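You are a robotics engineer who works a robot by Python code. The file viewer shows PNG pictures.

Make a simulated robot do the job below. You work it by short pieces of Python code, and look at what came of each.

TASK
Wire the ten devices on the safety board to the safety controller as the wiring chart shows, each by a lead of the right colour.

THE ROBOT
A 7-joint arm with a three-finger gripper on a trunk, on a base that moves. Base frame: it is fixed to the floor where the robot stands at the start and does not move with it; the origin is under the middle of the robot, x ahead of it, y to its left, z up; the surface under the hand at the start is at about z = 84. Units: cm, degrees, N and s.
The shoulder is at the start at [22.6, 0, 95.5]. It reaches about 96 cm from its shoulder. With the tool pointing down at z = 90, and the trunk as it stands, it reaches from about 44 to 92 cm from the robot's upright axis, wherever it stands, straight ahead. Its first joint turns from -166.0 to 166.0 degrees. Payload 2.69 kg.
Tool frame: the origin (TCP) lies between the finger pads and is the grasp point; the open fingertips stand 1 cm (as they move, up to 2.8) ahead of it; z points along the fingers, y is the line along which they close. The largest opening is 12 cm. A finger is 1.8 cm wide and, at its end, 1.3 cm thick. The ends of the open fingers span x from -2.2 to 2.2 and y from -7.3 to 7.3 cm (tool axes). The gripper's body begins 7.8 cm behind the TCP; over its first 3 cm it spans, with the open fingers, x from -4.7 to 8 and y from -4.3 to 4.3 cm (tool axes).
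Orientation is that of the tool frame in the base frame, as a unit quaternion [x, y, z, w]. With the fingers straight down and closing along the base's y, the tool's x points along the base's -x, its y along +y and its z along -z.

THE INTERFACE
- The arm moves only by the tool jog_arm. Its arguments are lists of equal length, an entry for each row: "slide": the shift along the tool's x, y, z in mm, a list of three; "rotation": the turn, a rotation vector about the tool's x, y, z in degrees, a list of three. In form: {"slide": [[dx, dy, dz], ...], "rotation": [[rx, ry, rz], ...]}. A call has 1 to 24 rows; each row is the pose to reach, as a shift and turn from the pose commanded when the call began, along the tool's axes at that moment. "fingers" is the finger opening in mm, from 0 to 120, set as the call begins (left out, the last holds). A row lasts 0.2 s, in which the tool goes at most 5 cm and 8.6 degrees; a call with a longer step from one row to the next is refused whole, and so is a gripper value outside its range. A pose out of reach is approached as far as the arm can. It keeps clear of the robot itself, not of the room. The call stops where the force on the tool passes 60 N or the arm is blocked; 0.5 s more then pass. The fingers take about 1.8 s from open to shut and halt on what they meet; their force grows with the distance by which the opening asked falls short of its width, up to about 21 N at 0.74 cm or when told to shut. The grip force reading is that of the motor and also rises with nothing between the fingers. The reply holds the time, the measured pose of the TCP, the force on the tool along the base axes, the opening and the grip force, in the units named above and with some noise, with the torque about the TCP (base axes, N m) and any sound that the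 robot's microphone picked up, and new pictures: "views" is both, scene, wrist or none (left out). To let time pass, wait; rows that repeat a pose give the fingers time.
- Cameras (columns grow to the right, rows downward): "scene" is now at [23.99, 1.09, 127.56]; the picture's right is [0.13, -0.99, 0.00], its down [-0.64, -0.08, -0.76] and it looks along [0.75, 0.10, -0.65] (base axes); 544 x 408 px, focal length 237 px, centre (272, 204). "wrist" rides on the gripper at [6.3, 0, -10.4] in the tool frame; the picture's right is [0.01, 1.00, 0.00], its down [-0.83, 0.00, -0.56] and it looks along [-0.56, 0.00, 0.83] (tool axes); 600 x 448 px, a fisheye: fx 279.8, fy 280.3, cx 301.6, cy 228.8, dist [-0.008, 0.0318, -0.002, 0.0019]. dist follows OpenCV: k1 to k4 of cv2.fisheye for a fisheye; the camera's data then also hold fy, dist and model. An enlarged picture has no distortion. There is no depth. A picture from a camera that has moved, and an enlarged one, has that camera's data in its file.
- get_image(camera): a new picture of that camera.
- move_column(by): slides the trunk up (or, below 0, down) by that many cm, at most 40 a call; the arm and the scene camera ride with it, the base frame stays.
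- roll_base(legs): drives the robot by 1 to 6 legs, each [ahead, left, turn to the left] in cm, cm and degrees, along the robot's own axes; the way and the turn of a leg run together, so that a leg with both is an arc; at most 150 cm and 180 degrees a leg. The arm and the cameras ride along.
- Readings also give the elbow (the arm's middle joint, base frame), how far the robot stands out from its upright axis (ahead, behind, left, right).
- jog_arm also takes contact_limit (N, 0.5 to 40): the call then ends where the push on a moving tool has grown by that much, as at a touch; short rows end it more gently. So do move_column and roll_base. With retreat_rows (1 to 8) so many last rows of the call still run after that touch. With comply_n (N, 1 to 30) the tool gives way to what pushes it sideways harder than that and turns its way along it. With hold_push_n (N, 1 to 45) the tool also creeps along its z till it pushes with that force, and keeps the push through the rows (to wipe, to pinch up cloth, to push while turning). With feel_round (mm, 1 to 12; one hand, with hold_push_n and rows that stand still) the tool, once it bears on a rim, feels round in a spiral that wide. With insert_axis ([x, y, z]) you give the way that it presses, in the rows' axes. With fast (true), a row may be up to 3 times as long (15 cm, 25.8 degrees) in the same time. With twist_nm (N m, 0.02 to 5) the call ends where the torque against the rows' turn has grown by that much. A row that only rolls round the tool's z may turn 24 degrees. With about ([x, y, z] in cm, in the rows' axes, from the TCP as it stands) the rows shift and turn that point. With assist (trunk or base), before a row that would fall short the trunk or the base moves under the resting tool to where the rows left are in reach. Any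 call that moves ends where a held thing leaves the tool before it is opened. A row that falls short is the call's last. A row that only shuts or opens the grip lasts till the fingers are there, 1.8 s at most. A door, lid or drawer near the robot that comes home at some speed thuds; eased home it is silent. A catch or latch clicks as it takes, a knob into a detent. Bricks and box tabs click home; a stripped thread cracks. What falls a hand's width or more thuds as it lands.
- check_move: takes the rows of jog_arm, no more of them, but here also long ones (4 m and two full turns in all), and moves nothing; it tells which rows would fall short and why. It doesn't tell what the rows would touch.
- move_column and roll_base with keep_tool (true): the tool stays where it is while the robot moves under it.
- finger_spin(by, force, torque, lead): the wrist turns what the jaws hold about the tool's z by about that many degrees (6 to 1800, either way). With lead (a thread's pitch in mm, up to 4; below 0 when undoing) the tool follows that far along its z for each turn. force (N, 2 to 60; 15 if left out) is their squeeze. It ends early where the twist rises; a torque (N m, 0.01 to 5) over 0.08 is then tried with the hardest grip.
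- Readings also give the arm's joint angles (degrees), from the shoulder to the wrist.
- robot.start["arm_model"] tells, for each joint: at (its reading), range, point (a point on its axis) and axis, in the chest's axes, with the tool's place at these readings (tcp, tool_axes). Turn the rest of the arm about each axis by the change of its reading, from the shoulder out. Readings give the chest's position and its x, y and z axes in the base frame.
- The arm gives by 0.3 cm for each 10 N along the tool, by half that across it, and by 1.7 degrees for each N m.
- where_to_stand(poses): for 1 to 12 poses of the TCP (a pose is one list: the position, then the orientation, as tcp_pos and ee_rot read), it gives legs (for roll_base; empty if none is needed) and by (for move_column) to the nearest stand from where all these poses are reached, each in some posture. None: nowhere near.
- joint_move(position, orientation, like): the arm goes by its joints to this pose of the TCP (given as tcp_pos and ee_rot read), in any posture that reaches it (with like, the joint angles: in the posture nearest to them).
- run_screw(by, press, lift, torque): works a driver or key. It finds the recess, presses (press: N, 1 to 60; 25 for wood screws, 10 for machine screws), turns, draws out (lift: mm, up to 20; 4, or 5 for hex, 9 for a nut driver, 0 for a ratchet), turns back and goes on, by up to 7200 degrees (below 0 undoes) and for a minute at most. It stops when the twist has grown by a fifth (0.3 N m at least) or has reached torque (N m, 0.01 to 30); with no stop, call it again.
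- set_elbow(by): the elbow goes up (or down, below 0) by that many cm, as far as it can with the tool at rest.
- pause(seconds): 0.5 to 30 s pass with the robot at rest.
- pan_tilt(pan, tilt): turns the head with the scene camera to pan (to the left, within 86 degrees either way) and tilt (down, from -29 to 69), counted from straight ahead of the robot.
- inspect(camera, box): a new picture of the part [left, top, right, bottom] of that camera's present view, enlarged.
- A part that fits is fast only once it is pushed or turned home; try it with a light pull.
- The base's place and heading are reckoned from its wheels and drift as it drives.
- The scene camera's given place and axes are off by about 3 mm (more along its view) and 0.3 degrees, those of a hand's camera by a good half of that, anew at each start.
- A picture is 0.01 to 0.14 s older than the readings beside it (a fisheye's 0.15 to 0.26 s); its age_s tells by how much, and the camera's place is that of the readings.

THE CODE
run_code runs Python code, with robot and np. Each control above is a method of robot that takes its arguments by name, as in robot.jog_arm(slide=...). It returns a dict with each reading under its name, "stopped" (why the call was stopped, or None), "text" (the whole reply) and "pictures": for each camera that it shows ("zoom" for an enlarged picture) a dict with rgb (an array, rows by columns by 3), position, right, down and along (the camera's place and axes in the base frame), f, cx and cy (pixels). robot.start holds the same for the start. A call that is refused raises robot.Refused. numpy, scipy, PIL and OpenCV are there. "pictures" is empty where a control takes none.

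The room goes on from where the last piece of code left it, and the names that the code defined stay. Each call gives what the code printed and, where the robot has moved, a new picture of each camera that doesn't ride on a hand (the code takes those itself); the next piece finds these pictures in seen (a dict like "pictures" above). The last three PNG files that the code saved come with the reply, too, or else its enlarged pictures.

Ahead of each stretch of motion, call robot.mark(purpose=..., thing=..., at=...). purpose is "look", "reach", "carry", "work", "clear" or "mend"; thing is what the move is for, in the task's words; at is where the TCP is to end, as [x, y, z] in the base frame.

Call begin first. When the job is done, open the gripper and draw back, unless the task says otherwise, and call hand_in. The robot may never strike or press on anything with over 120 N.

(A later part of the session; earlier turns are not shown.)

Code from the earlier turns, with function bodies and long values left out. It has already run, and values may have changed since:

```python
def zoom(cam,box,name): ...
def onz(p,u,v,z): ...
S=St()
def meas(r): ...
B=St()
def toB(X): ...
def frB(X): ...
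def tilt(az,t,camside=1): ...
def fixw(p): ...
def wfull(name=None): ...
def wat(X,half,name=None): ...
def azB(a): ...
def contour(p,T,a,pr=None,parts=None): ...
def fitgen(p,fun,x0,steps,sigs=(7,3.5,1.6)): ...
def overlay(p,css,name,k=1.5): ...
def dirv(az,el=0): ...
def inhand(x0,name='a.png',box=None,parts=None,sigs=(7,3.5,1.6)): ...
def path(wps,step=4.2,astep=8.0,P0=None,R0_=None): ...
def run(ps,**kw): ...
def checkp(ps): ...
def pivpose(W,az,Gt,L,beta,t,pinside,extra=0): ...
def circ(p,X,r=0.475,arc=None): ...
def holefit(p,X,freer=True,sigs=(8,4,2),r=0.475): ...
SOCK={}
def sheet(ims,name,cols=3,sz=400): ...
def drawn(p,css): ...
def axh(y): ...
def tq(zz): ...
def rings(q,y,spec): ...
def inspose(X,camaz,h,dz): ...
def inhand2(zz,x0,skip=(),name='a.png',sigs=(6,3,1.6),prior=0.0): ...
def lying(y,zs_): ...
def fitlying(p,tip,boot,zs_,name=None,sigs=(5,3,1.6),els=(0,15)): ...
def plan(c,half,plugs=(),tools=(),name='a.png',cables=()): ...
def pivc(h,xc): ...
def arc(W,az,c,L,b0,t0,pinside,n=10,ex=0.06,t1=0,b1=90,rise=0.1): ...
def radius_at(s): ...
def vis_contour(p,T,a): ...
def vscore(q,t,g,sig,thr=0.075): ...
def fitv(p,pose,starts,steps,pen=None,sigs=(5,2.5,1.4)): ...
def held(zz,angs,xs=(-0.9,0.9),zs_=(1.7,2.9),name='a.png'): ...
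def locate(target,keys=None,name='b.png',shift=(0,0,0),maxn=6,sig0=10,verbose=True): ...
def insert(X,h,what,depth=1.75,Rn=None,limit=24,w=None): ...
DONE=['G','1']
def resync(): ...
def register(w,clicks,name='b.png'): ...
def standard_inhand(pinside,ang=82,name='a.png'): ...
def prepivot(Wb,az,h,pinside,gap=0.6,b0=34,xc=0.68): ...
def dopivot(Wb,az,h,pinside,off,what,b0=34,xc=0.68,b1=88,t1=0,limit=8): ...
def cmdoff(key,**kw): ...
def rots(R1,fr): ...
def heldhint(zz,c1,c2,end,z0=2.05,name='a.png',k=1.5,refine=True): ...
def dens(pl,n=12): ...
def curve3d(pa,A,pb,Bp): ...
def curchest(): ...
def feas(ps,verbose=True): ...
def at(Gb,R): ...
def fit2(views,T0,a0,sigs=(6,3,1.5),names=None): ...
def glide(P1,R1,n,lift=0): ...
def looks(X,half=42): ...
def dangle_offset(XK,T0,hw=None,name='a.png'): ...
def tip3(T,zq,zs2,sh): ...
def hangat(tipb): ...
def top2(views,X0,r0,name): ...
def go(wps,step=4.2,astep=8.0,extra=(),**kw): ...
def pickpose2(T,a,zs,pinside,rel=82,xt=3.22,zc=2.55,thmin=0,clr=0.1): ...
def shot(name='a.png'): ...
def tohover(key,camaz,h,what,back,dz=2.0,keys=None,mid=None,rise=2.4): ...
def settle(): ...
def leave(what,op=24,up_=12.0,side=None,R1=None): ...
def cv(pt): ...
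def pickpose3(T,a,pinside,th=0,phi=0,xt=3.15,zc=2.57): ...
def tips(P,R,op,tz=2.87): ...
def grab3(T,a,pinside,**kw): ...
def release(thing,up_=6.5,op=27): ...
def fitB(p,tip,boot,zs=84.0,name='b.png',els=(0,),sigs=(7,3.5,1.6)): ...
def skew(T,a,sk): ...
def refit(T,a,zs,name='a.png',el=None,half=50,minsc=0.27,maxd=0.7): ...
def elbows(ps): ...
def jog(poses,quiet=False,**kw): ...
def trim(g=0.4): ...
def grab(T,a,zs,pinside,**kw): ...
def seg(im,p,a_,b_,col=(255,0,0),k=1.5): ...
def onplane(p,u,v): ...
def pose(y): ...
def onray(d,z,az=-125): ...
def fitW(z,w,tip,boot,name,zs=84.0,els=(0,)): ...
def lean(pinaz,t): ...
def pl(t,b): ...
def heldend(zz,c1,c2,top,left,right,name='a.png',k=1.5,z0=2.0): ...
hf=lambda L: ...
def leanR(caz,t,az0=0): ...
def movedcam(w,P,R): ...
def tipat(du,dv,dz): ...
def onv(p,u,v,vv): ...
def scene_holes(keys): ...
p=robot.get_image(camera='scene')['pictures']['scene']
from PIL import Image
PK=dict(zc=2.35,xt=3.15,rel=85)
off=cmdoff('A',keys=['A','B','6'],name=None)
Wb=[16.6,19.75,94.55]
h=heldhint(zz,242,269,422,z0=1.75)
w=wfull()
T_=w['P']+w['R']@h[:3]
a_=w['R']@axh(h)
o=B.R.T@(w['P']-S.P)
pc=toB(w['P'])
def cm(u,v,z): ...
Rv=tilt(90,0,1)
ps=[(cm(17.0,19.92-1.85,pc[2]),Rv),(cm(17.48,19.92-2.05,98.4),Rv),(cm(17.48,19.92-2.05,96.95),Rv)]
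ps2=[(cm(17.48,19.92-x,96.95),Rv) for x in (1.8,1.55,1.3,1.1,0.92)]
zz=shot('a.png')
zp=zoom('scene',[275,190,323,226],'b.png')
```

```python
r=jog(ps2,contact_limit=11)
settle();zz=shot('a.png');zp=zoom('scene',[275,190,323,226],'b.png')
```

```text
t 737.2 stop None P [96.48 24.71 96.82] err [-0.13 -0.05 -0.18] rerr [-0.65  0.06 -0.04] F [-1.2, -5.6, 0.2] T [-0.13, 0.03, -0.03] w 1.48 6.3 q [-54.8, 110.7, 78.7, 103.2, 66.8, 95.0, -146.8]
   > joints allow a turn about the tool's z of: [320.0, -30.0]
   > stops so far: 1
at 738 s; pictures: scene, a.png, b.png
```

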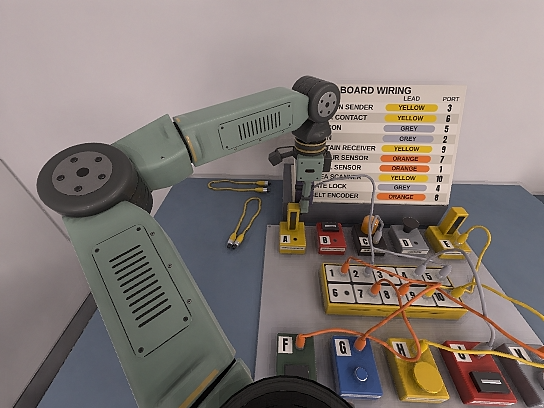

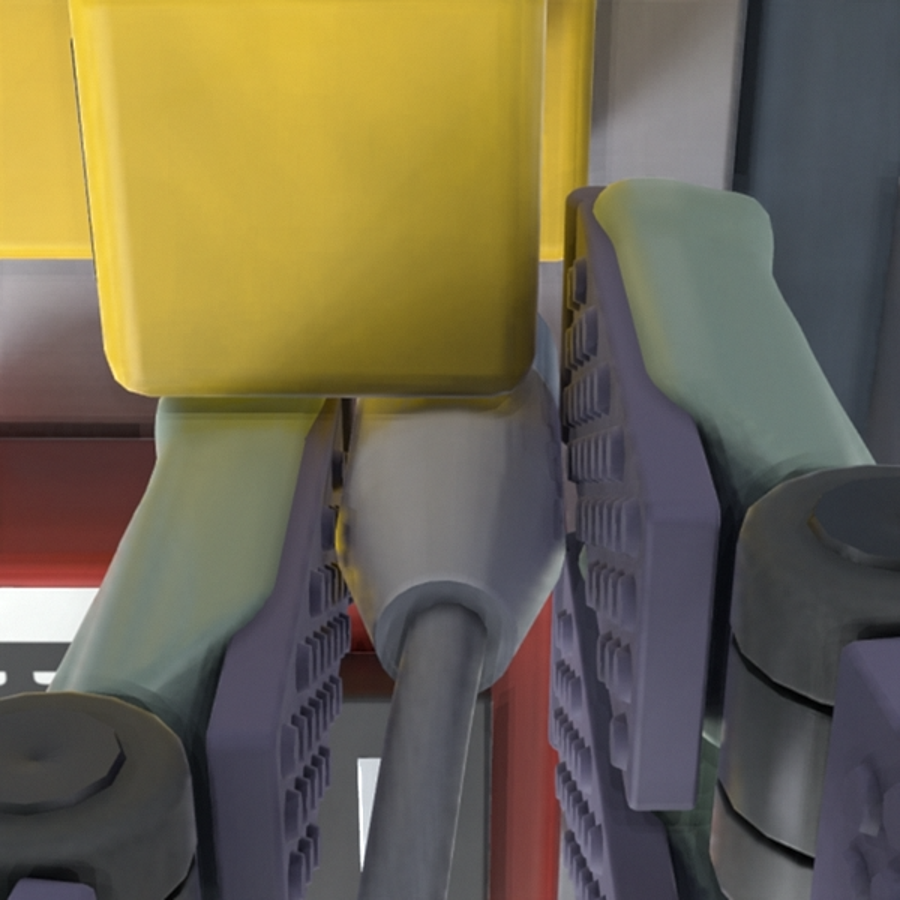

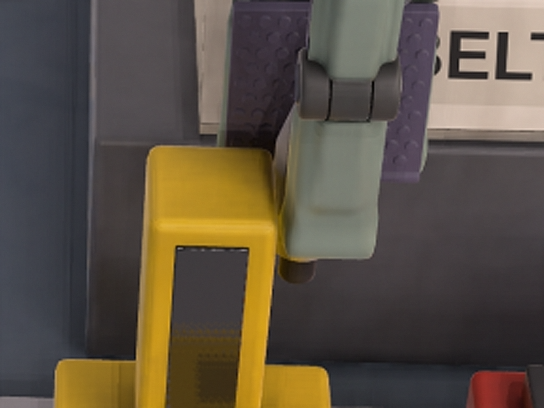

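```python
h=np.array([0.35,0.02,4.78,0,0.])
back=-(B.R@dirv(90));camaz=0
X=frB(SOCK['D']);P1,R1=inspose(X,camaz,h,2.0)
robot.mark(purpose='carry',thing='grey lead: second plug to D',at=P1.tolist())
jog([(S.P+0.25*back,S.R)],fingers=0,quiet=True)
wps=[(S.P+1.6*back+[0,0,1.2],S.R),(frB([17.3,12,101.5]),tilt(76,0,1)),(frB([17,2,102.7]),tilt(42,0,1)),(frB([14.3,-7.6,100.5]),tilt(10,0,1)),(P1+[0,0,2],R1),(P1,R1)]
print(elbows(path(wps)))
r=go(wps,extra=[inspose(X,camaz,h,-2)])
settle();zz=shot('a.png');X=locate('D',keys=['D','3','B']);wfull('w.png');
```

```text
[  5.56  25.49 111.97]
t 741.8 stop None P [85.78 -2.03 94.56] err [-0.24  0.15 -0.22] rerr [-0.22  0.13 -0.09] F [0.2, 0.4, -0.3] T [-0.03, 0.01, -0.02] w 1.48 18.5 q [-14.1, 104.4, 80.5, 92.0, 75.0, 98.5, -85.5]
   > joints allow a turn about the tool's z of: [260.0, -90.0]
   > stops so far: 1
   D [-0.06  0.25  0.  ] 0.458 0.35 True
   3 [0.1  0.15 0.  ] 0.436 0.34 False
   B [0.02 0.2  0.  ] 0.452 0.41 True
offset of D [-0.06  0.25 -0.01] from ['D', 'B']
at 742 s; pictures: scene, a.png, b.png, w.png
```

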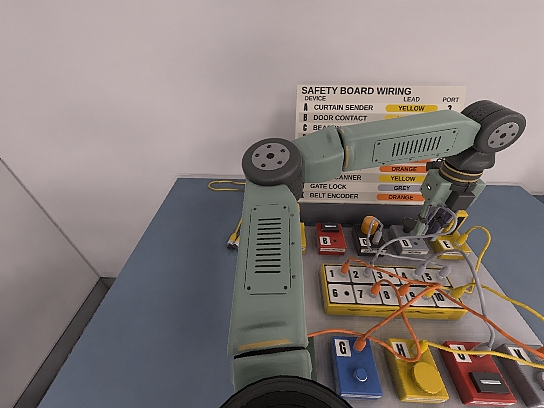

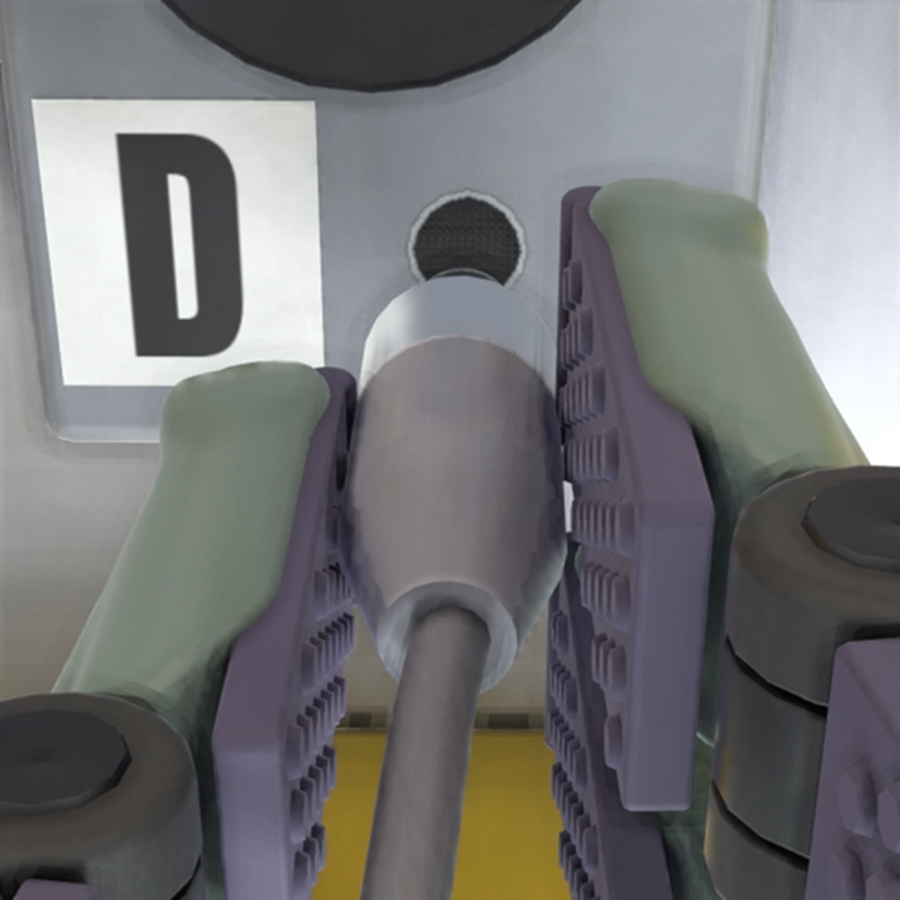

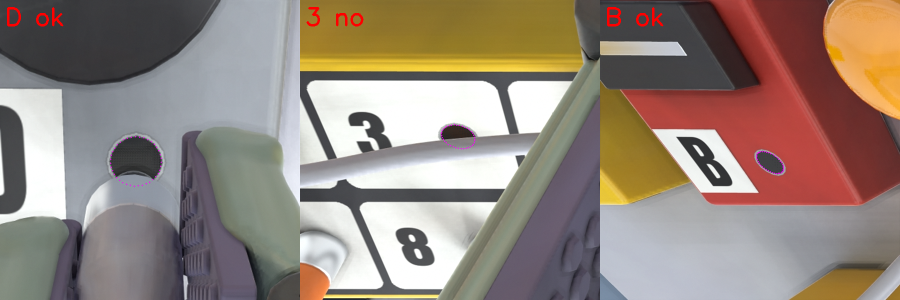

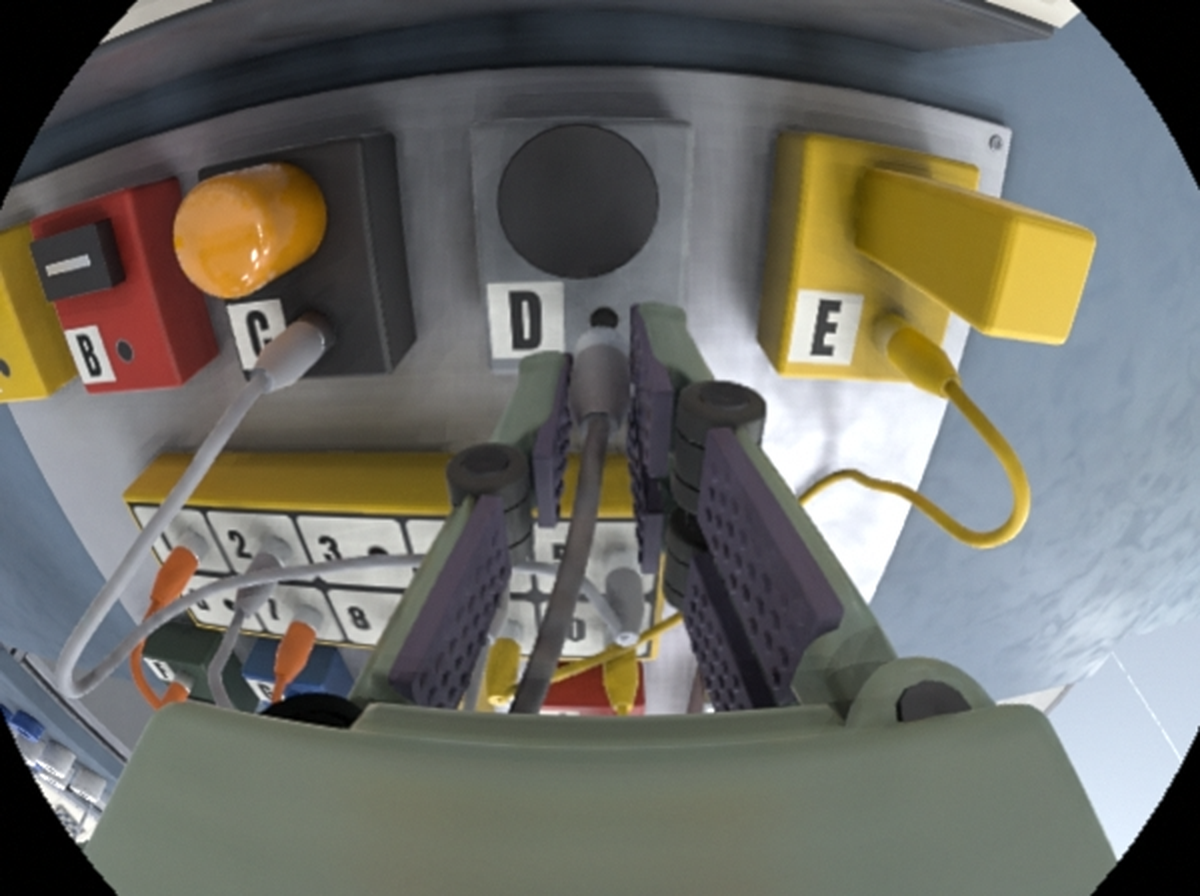

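```python
h=heldhint(zz,276,335,582,z0=1.8)
zs=zoom('scene',[395,215,443,251],'b.png')
w=wfull();T_=w['P']+w['R']@h[:3];a_=w['R']@axh(h)
overlay(zs,[contour(zs,T_,a_),circ(zs,X,0.46)],'b.png')
```

```text
hint fit [0.5  0.02 1.81 0.31 0.  ] [ 0.28 -0.38  0.1   0.09]
held: tip [0.56 0.03 4.81] angle [1.76 0.16] G3 [0.46 0.02 1.81]
at 742 s; pictures: a.png, b.png
```

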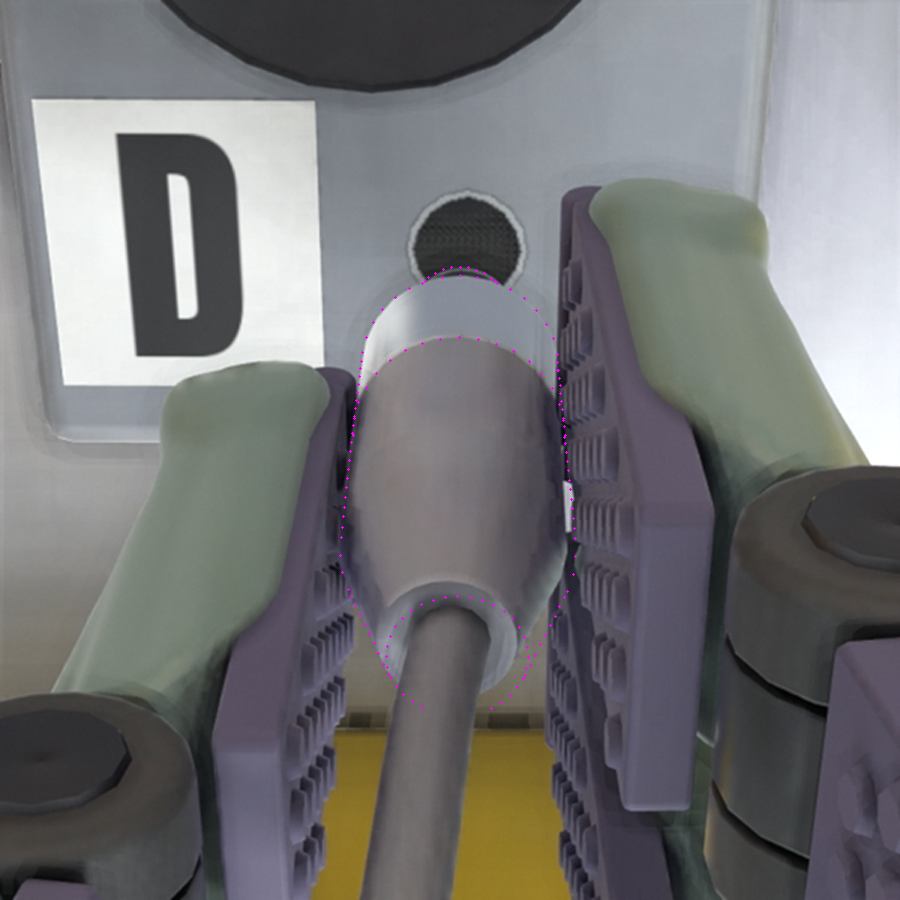

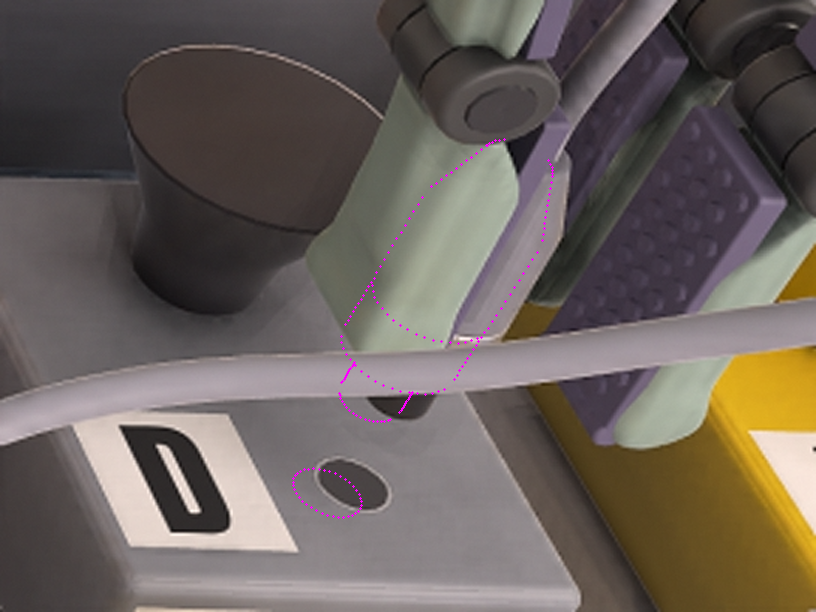

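```python
h=np.array([0.52,0.03,4.8,0.5,0.15])
r,snap=insert(X,h,'grey lead: second plug into D',Rn=inspose(X,camaz,h,0)[1],depth=2.0,limit=27)
settle();zz=shot('a.png');wfull('w.png');zs=zoom('scene',[395,215,443,251],'b.png')
```

```text
hole minus tip [-0.11 -0.07 -1.83]
t 744.8 stop None P [85.85 -2.1  91.77] err [-0.09  0.15  0.82] rerr [-0.12 -0.48 -0.09] F [-0.1, 1.0, 19.7] T [0.06, -0.15, 0.01] w 1.48 18.3 q [-13.9, 102.5, 82.9, 93.2, 76.9, 96.4, -86.0]
   > joints allow a turn about the tool's z of: [260.0, -90.0]
   > heard: snap
   > stops so far: 1
depth 1.18 SNAP
at 745 s; pictures: scene, a.png, w.png, b.png
```

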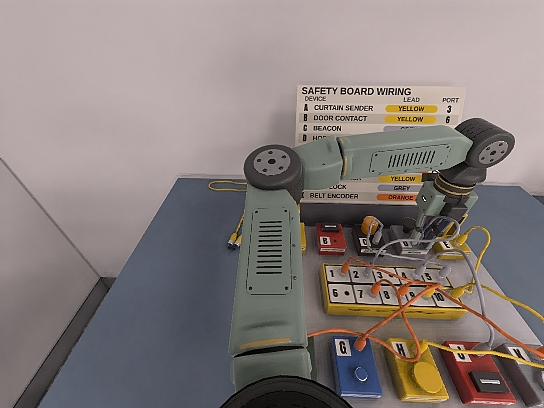

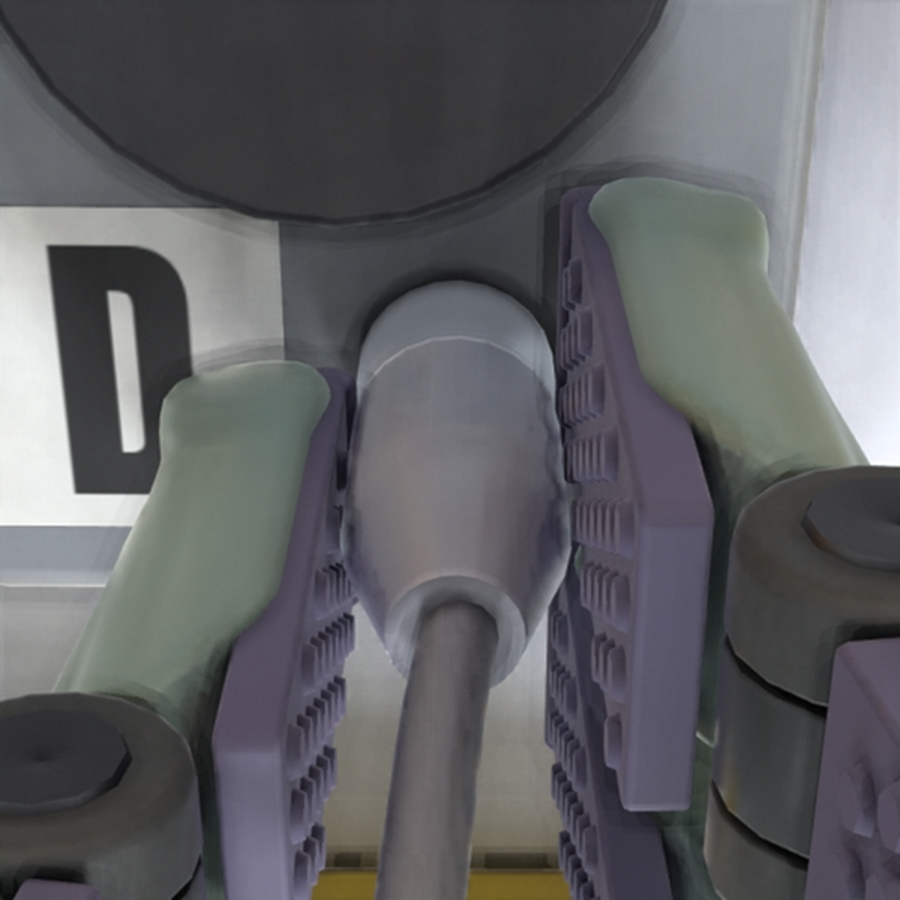

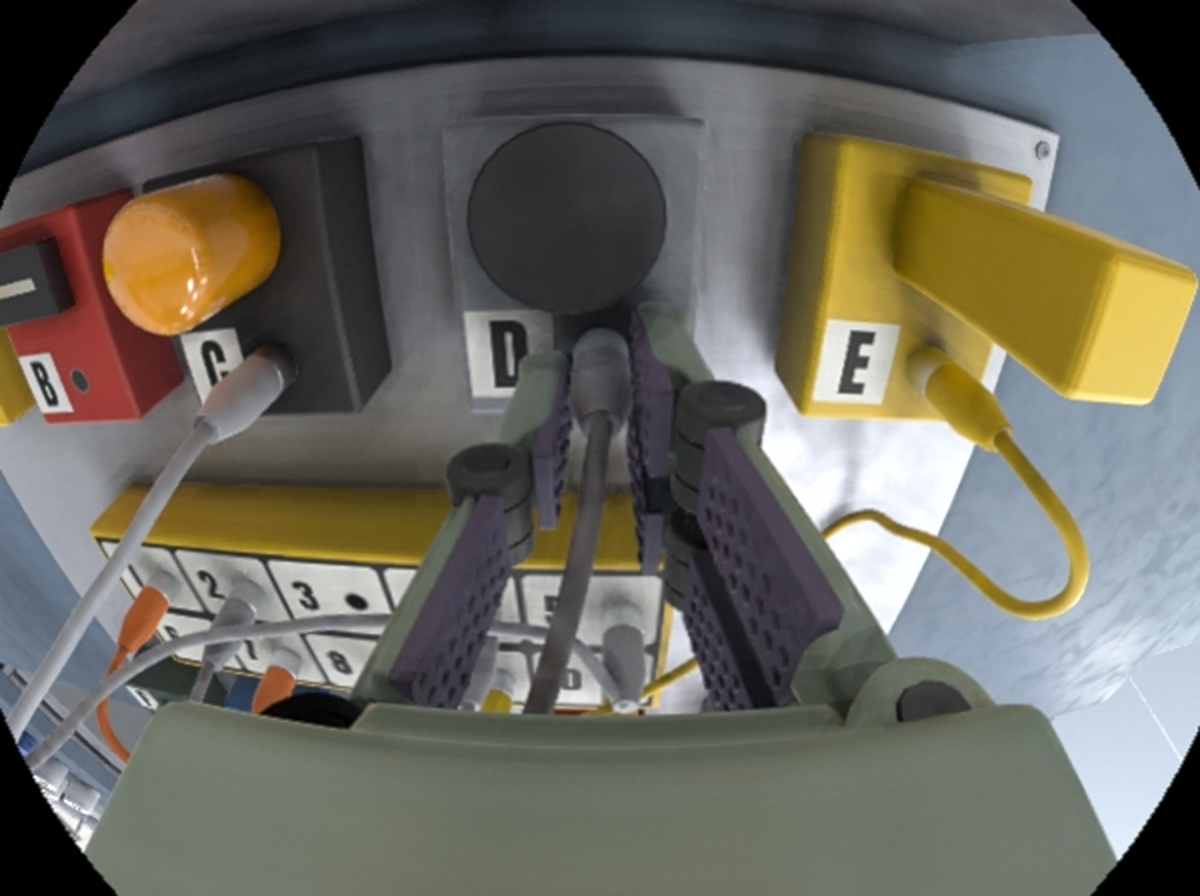

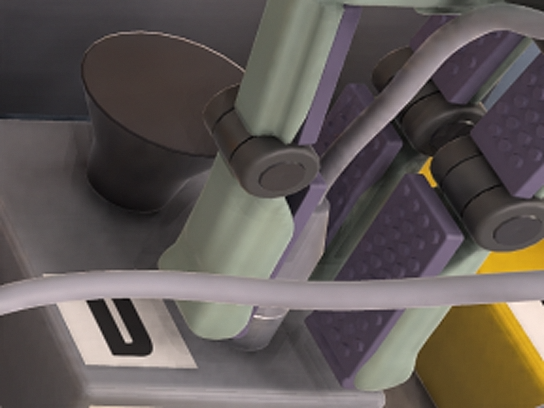

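```python
DONE.append('D')
zs=zoom('scene',[350,180,490,300],'b.png')
im=Image.open('b.png');im.resize((im.width*2,im.height*2),Image.LANCZOS).save('b.png')
```

```text
at 745 s; pictures: b.png
```

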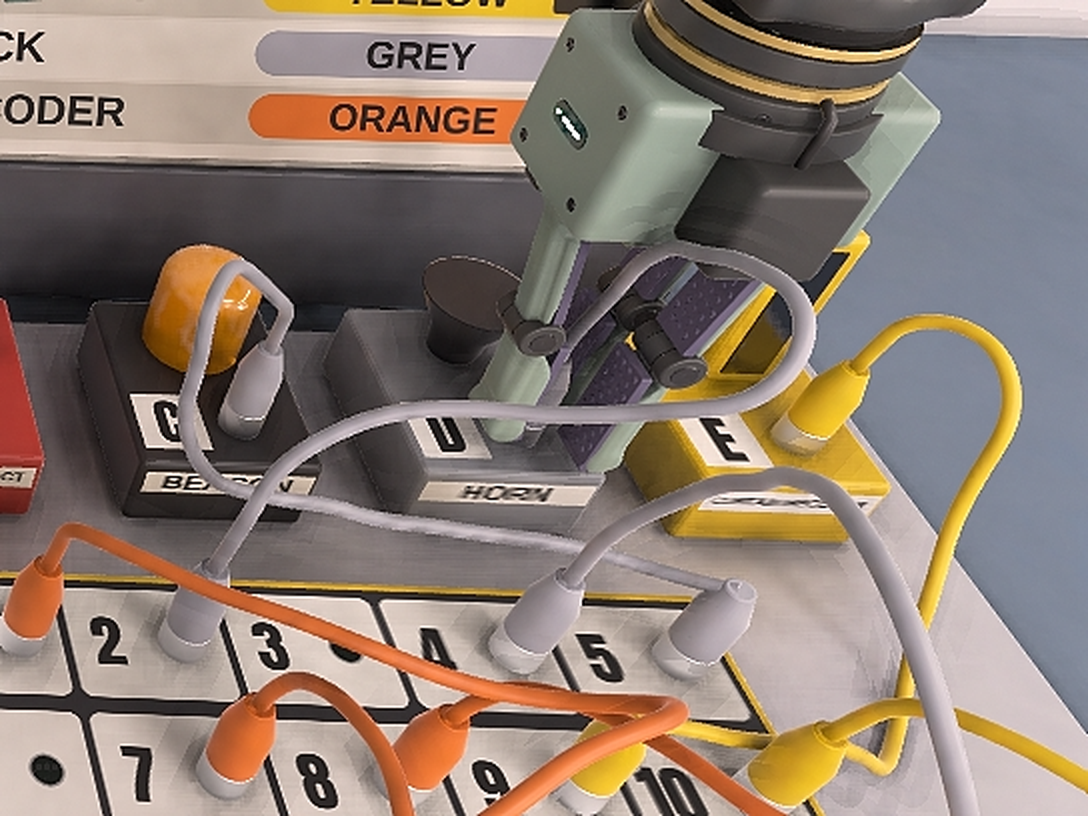

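```python
wD=wfull()
release('grey plug in D',11,22)
r=jog([(S.P+B.R@np.array(d),S.R) for d in ([0,0,1.5],[0,0,3.8],[1.0,0,6.5],[2.2,0.3,9.3],[3.0,1,11.3])],contact_limit=5)
settle();wE=wfull('w.png');zs=zoom('scene',[330,170,490,300],'b.png')
im=Image.open('b.png');im.resize((im.width*2,im.height*2),Image.LANCZOS).save('b.png')
```

```text
t 751.3 stop None P [ 88.92  -1.6  103.13] err [-0.15  0.21  0.02] rerr [0.04 0.08 0.02] F [0.0, 0.4, 1.1] T [0.02, -0.02, -0.02] w 2.22 0.0 q [-11.8, 111.0, 77.2, 79.2, 70.5, 106.0, -77.8]
   > joints allow a turn about the tool's z of: [250.0, -100.0]
   > stops so far: 1
at 752 s; pictures: scene, w.png, b.png
```

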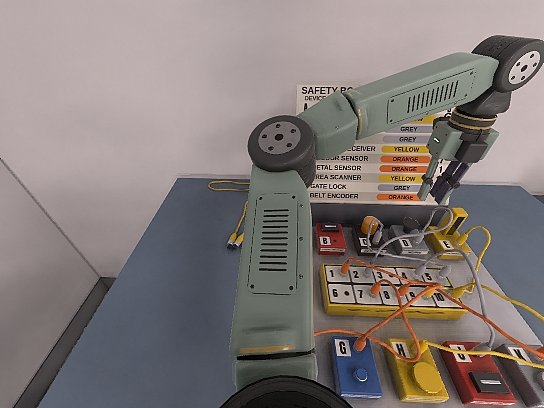

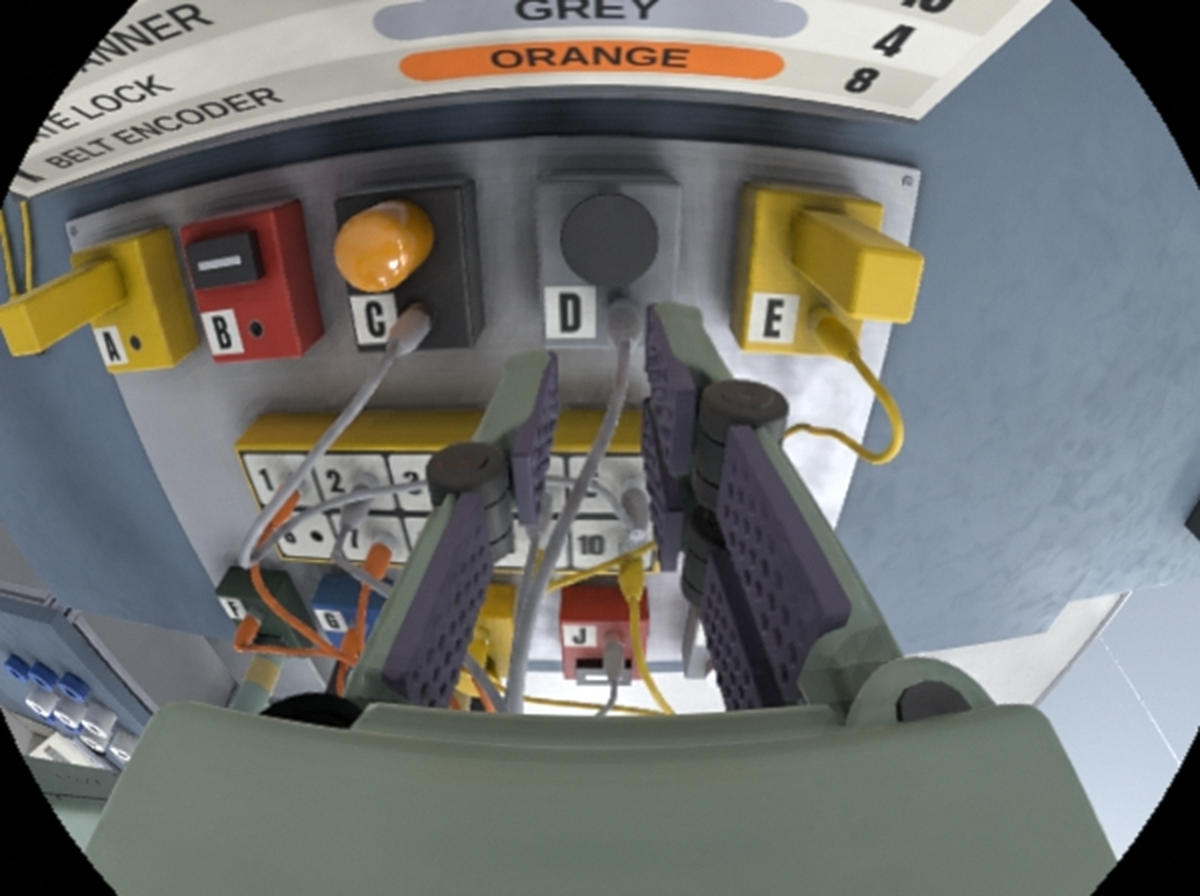

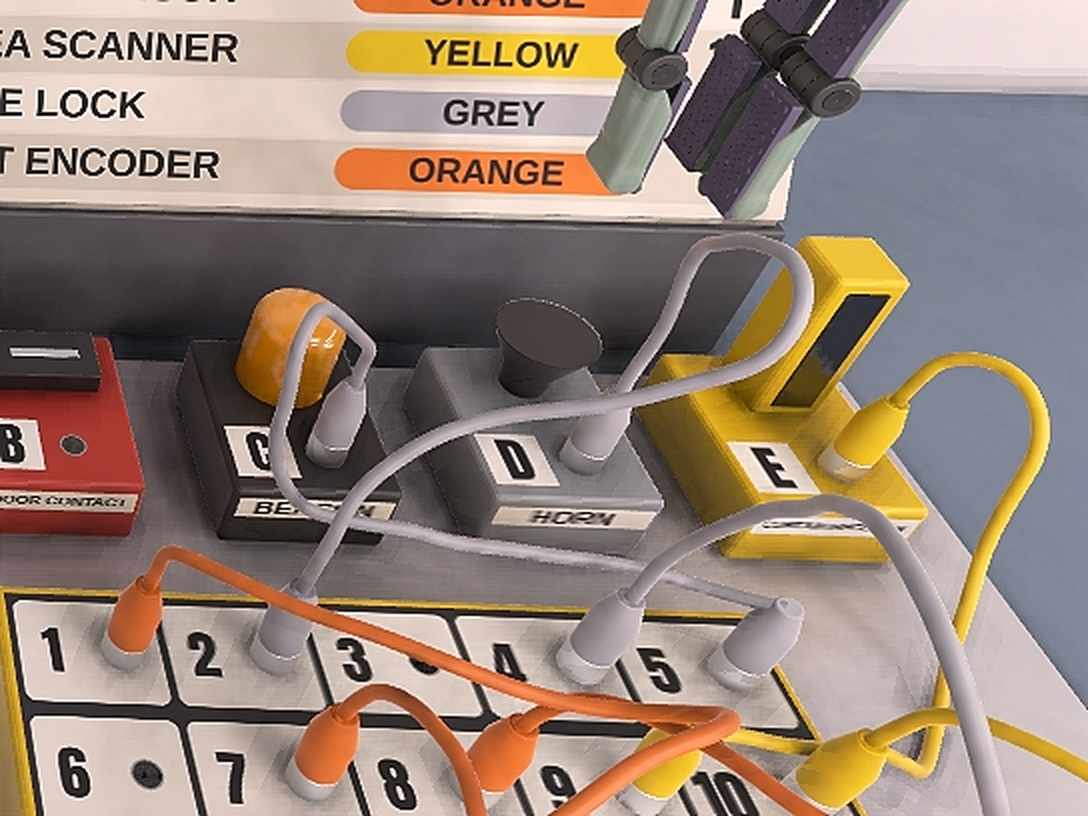

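```python
zsE=zs
def rayp(pp,x,y):
    o=np.array(pp['position']);d=onz(pp,x,y,o[2]-10)-o
    return o,d/np.linalg.norm(d)
def ray2(pp,x,y):
    d=np.array(pp['along'])+np.array(pp['right'])*(x-pp['cx'])/pp['f']+np.array(pp['down'])*(y-pp['cy'])/pp['f'];return np.array(pp['position']),d/np.linalg.norm(d)
for nm,(l,r_) in dict(top=((594,168),(933,171)),bot=((589,405),(897,410))).items():
    o,d1=ray2(p,l[0]/2-.25,l[1]/2-.25);o,d2=ray2(p,r_[0]/2-.25,r_[1]/2-.25);ob=toB(o);d1=B.R.T@d1;d2=B.R.T@d2
    for u in (23,24,25,30,32,34,36):
        a1=ob+d1*(u-ob[0])/d1[0];a2=ob+d2*(u-ob[0])/d2[0];print(nm,u,a1,a2,round(a1[1]-a2[1],1))
```

```text
top 23 [ 23.    22.   121.88] [ 23.   -10.39 121.93] 32.4
top 24 [ 24.    21.94 121.64] [ 24.   -11.08 121.68] 33.0
top 25 [ 25.    21.88 121.4 ] [ 25.   -11.78 121.44] 33.7
top 30 [ 30.    21.6  120.19] [ 30.   -15.26 120.23] 36.9
top 32 [ 32.    21.48 119.7 ] [ 32.   -16.66 119.75] 38.1
top 34 [ 34.    21.36 119.22] [ 34.   -18.05 119.27] 39.4
top 36 [ 36.    21.25 118.73] [ 36.   -19.45 118.78] 40.7
bot 23 [23.   20.64 91.62] [ 23.   -21.15  92.07] 41.8
bot 24 [24.   20.55 90.78] [ 24.   -22.06  91.24] 42.6
bot 25 [25.   20.47 89.94] [ 25.   -22.97  90.41] 43.4
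bot 30 [30.   20.05 85.74] [ 30.   -27.52  86.25] 47.6
bot 32 [32.   19.88 84.06] [ 32.   -29.34  84.59] 49.2
bot 34 [34.   19.71 82.37] [ 34.   -31.16  82.93] 50.9
bot 36 [36.   19.54 80.69] [ 36.   -32.98  81.27] 52.5
at 752 s; pictures: none, as the robot has not moved
```

```python
zy=zoom('scene',[214,220,258,253],'a.png')
```

```text
at 752 s; pictures: a.png
```

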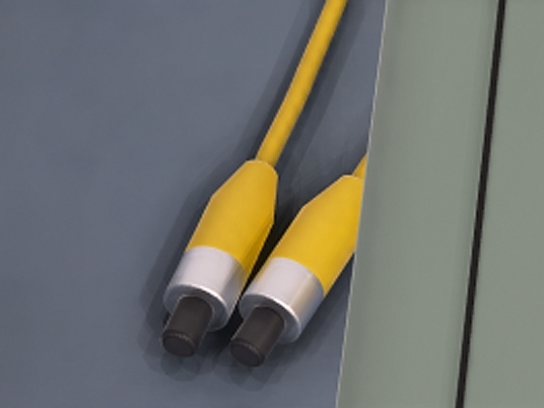

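```python
To,ao=fitlying(zy,(178,343),(262,172),84.0,'a.png',sigs=(5,3,2,1.6),els=(0,))[:2]
Ti,ai=fitlying(zy,(246,352),(354,188),84.0,'b.png',sigs=(5,3,2,1.6),els=(0,))[:2]
for s in (1.1,2.2,3.15,3.8,5.1,7,9):
    q=Ti-s*ai;v=q-To;v-=(v@ao)*ao;print(s,round(np.linalg.norm(v),2))
```

```text
tip [11.86 37.93 84.74] boot [16.86 36.94 84.79] az 168.8 el 0.6 score 0.348
tip [11.68 36.49 84.75] boot [16.47 34.74 84.76] az 159.9 el 0.1 score 0.319
1.1 1.62
2.2 1.79
3.15 1.94
3.8 2.04
5.1 2.24
7 2.53
9 2.84
at 752 s; pictures: a.png, b.png
```

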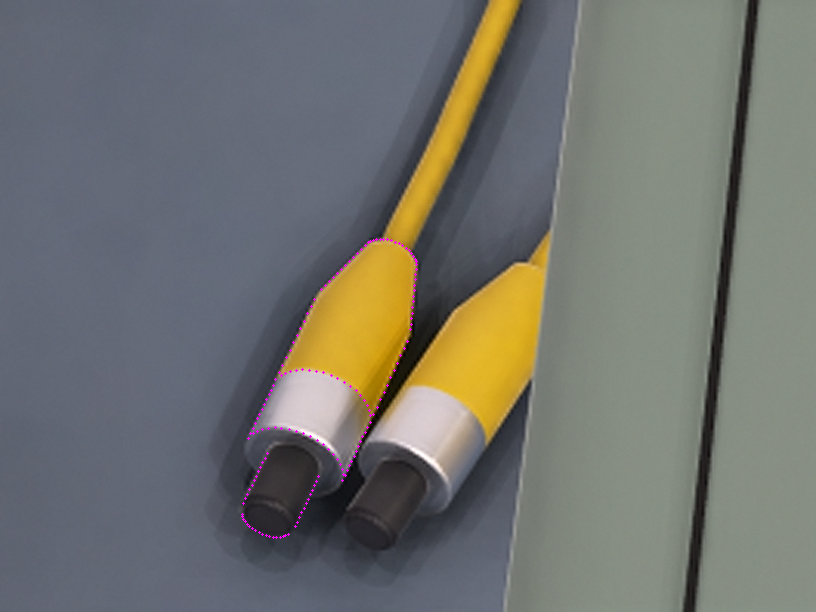

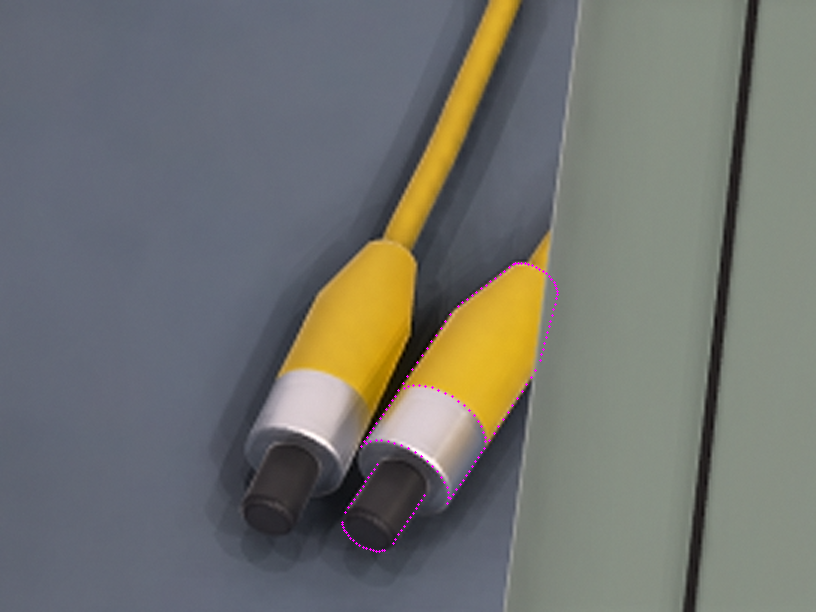

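```python
T,a=Ti,ai
P,R=pickpose2(T,a,84.0,-1,**PK);print(toB(P),azB(R[:,0]))
ah=np.array([a[0],a[1],0]);ah/=np.linalg.norm(ah)
Ph=P-3.1*ah+0.5*R[:,1]+[0,0,2.8]
wps=[(frB([17,2,104.5]),tilt(-4,0,1)),(frB([17,20,102.5]),tilt(-12,0,1)),(frB([17.5,31,98]),R),(Ph+[0,0,2],R),(Ph,R)]
print(elbows(path(wps)))
robot.mark(purpose='reach',thing='yellow lead for A-3: first plug',at=P.tolist())
r=go(wps,extra=[(P,R)],fingers=20)
settle();w=wfull('w.png')
z=wat(T-4*a,62);overlay(z,[contour(z,T,a),contour(z,To,ao)],'a.png')
zsF=zoom('scene',[310,190,470,320],'b.png')
im=Image.open('b.png');im.resize((im.width*2,im.height*2),Image.LANCZOS).save('b.png')
```

```text
pick: tilt 4.9 finger clearance 0.1 tip in tool [-3.15 -0.    2.61]
[14.84 35.33 87.08] -20.104197479241698
[ -8.54  53.78 103.43]
t 754.9 stop None P [99.07 39.52 89.79] err [-0.17  0.07 -0.09] rerr [0.28 0.16 0.29] F [-0.2, 1.3, -0.7] T [0.04, -0.02, 0.02] w 2.05 0.0 q [-68.3, 101.8, 83.1, 102.3, 75.2, 98.9, -20.8]
   > joints allow a turn about the tool's z of: [190.0, -160.0]
   > stops so far: 1
at 755 s; pictures: scene, w.png, a.png, b.png
```

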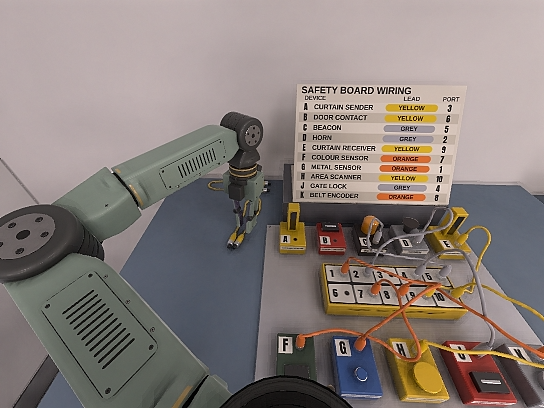

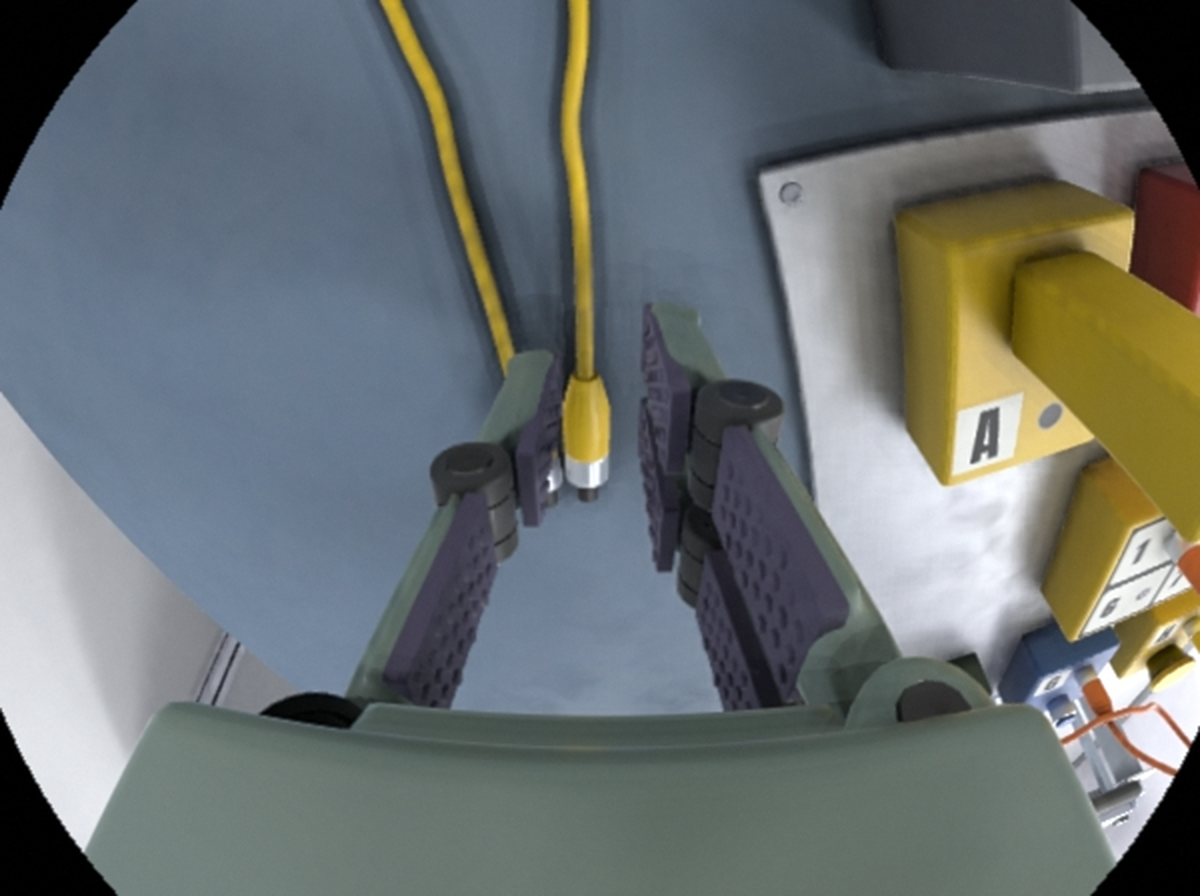

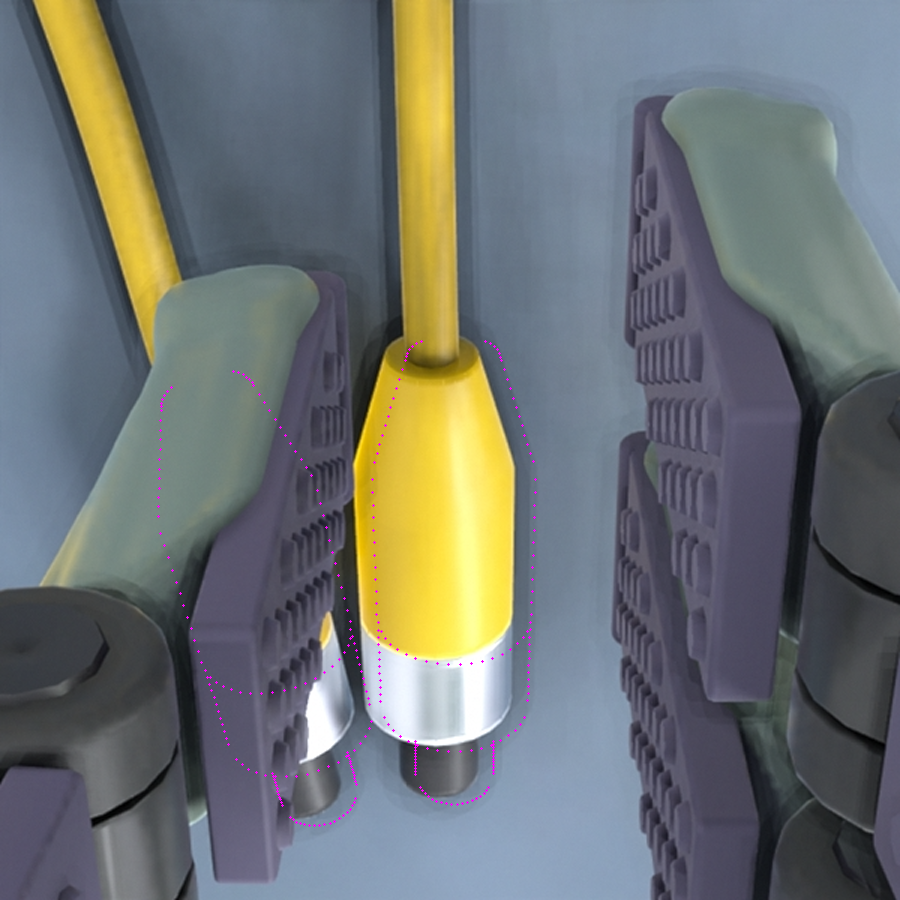

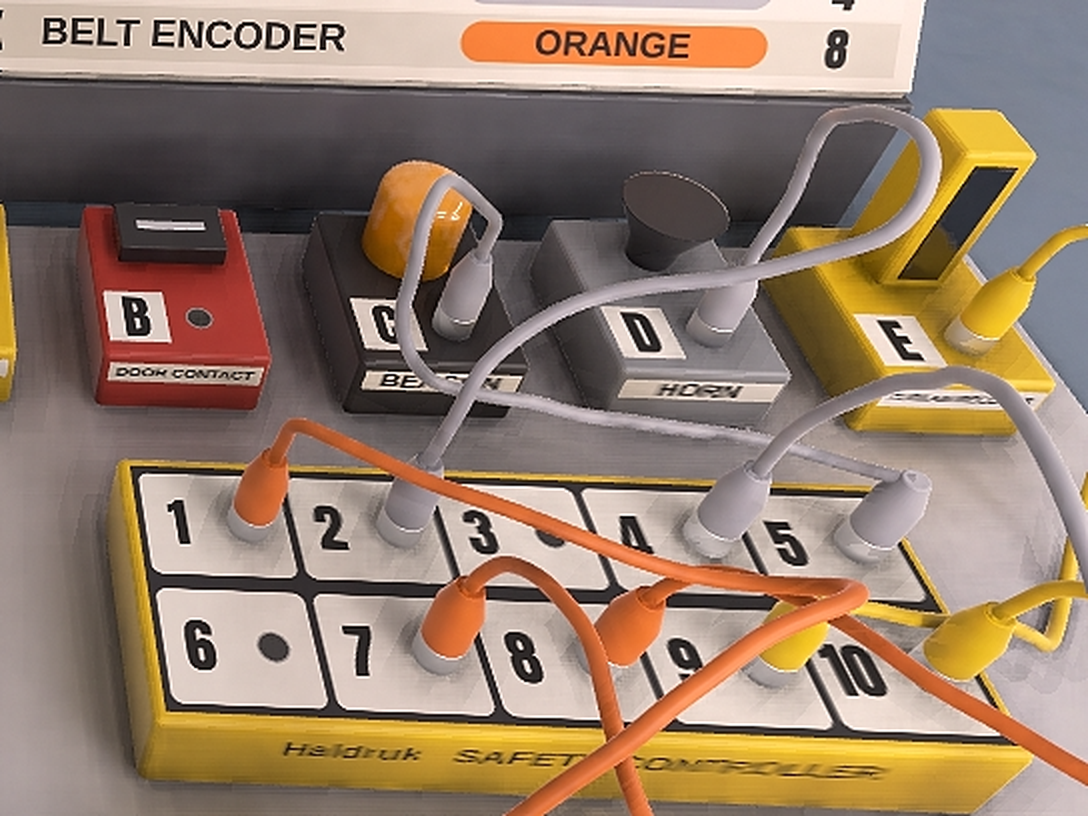

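```python
zc_=z
T,a=refit(T,a,84.0,el=0,name='a.png')
ah=np.array([a[0],a[1],0]);ah/=np.linalg.norm(ah)
P,R=pickpose2(T,a,84.0,-1,**PK)
for x,y,zz_ in ((165,300,84.7),(120,170,84.6),(62,0,84.5),(430,330,84.7),(428,170,84.6),(423,0,84.5)):
    q=onz(zc_,x/1.5,y/1.5,zz_)-T;print(round(-q@ah,2),round(q@R[:,1],2))
print(R.T@(w['P']-P),R.T@(S.P-P),R.T@(meas(S.last)[0]-P))
```

```text
refit tip [11.8  36.62 84.75] az 160.2 el 0 score 0.363 moved [0.11 0.13 0.  ]
pick: tilt 5.0 finger clearance 0.1 tip in tool [-3.15 -0.    2.62]
5.58 -2.31
6.75 -2.58
8.15 -2.9
5.3 -0.01
6.76 -0.01
8.16 -0.03
[ 2.8   0.49 -3.08] [ 2.77  0.7  -3.05] [ 2.6   0.72 -2.98]
at 755 s; pictures: a.png
```

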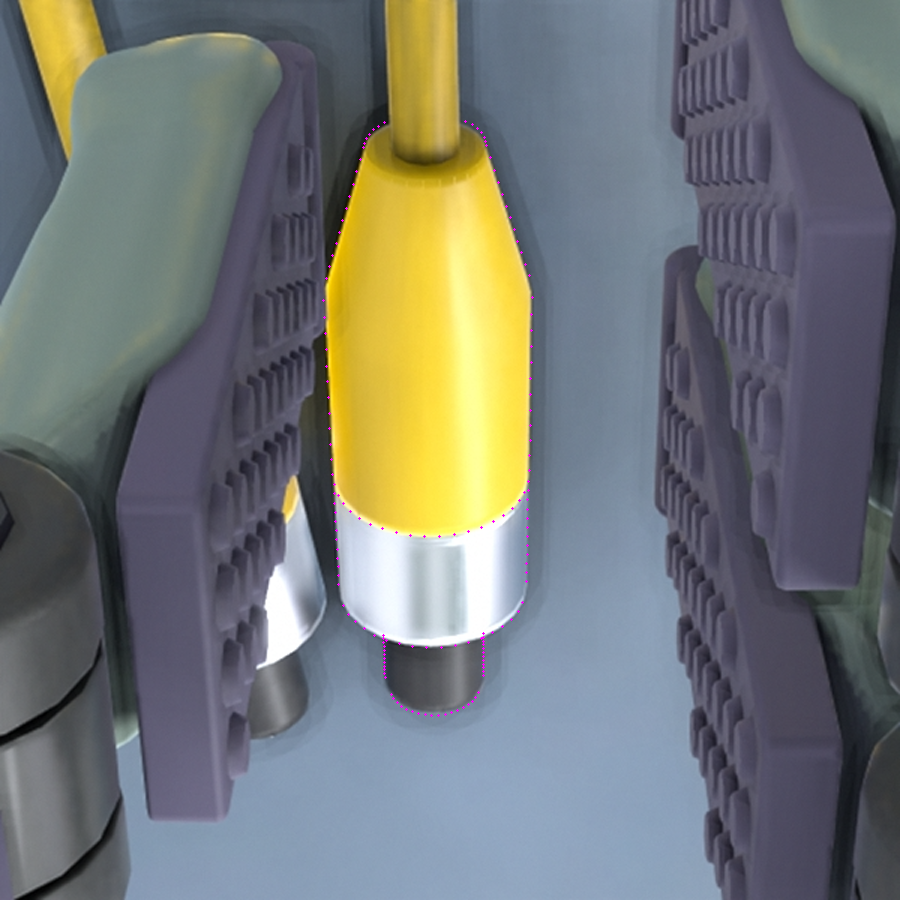

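```python
o=w['P']-S.P
def at_(s,y,dz): return (P-(s-3.15)*ah+y*R[:,1]+[0,0,dz]-0.8*o,R)
ps=[at_(6.15,0.52,1.3),at_(6.1,0.53,0.25),at_(5.6,0.45,0.2),at_(5.0,0.22,0.2),at_(4.3,0.08,0.2),at_(3.6,0.02,0.17),at_(3.15,0.0,0.12)]
r=jog(ps,contact_limit=4)
settle();w=wfull('w.png')
z=wat(T-2.5*a,55);overlay(z,[contour(z,T,a)],'a.png')
```

```text
t 758.2 stop None P [96.69 41.64 87.09] err [-0.18  0.2  -0.09] rerr [ 0.18 -0.06 -0.06] F [-0.4, -0.1, 0.8] T [-0.01, 0.0, 0.03] w 2.05 0.0 q [-73.7, 99.9, 84.6, 108.7, 77.2, 96.6, -21.2]
   > joints allow a turn about the tool's z of: [190.0, -150.0]
   > stops so far: 1
at 759 s; pictures: scene, w.png, a.png
```

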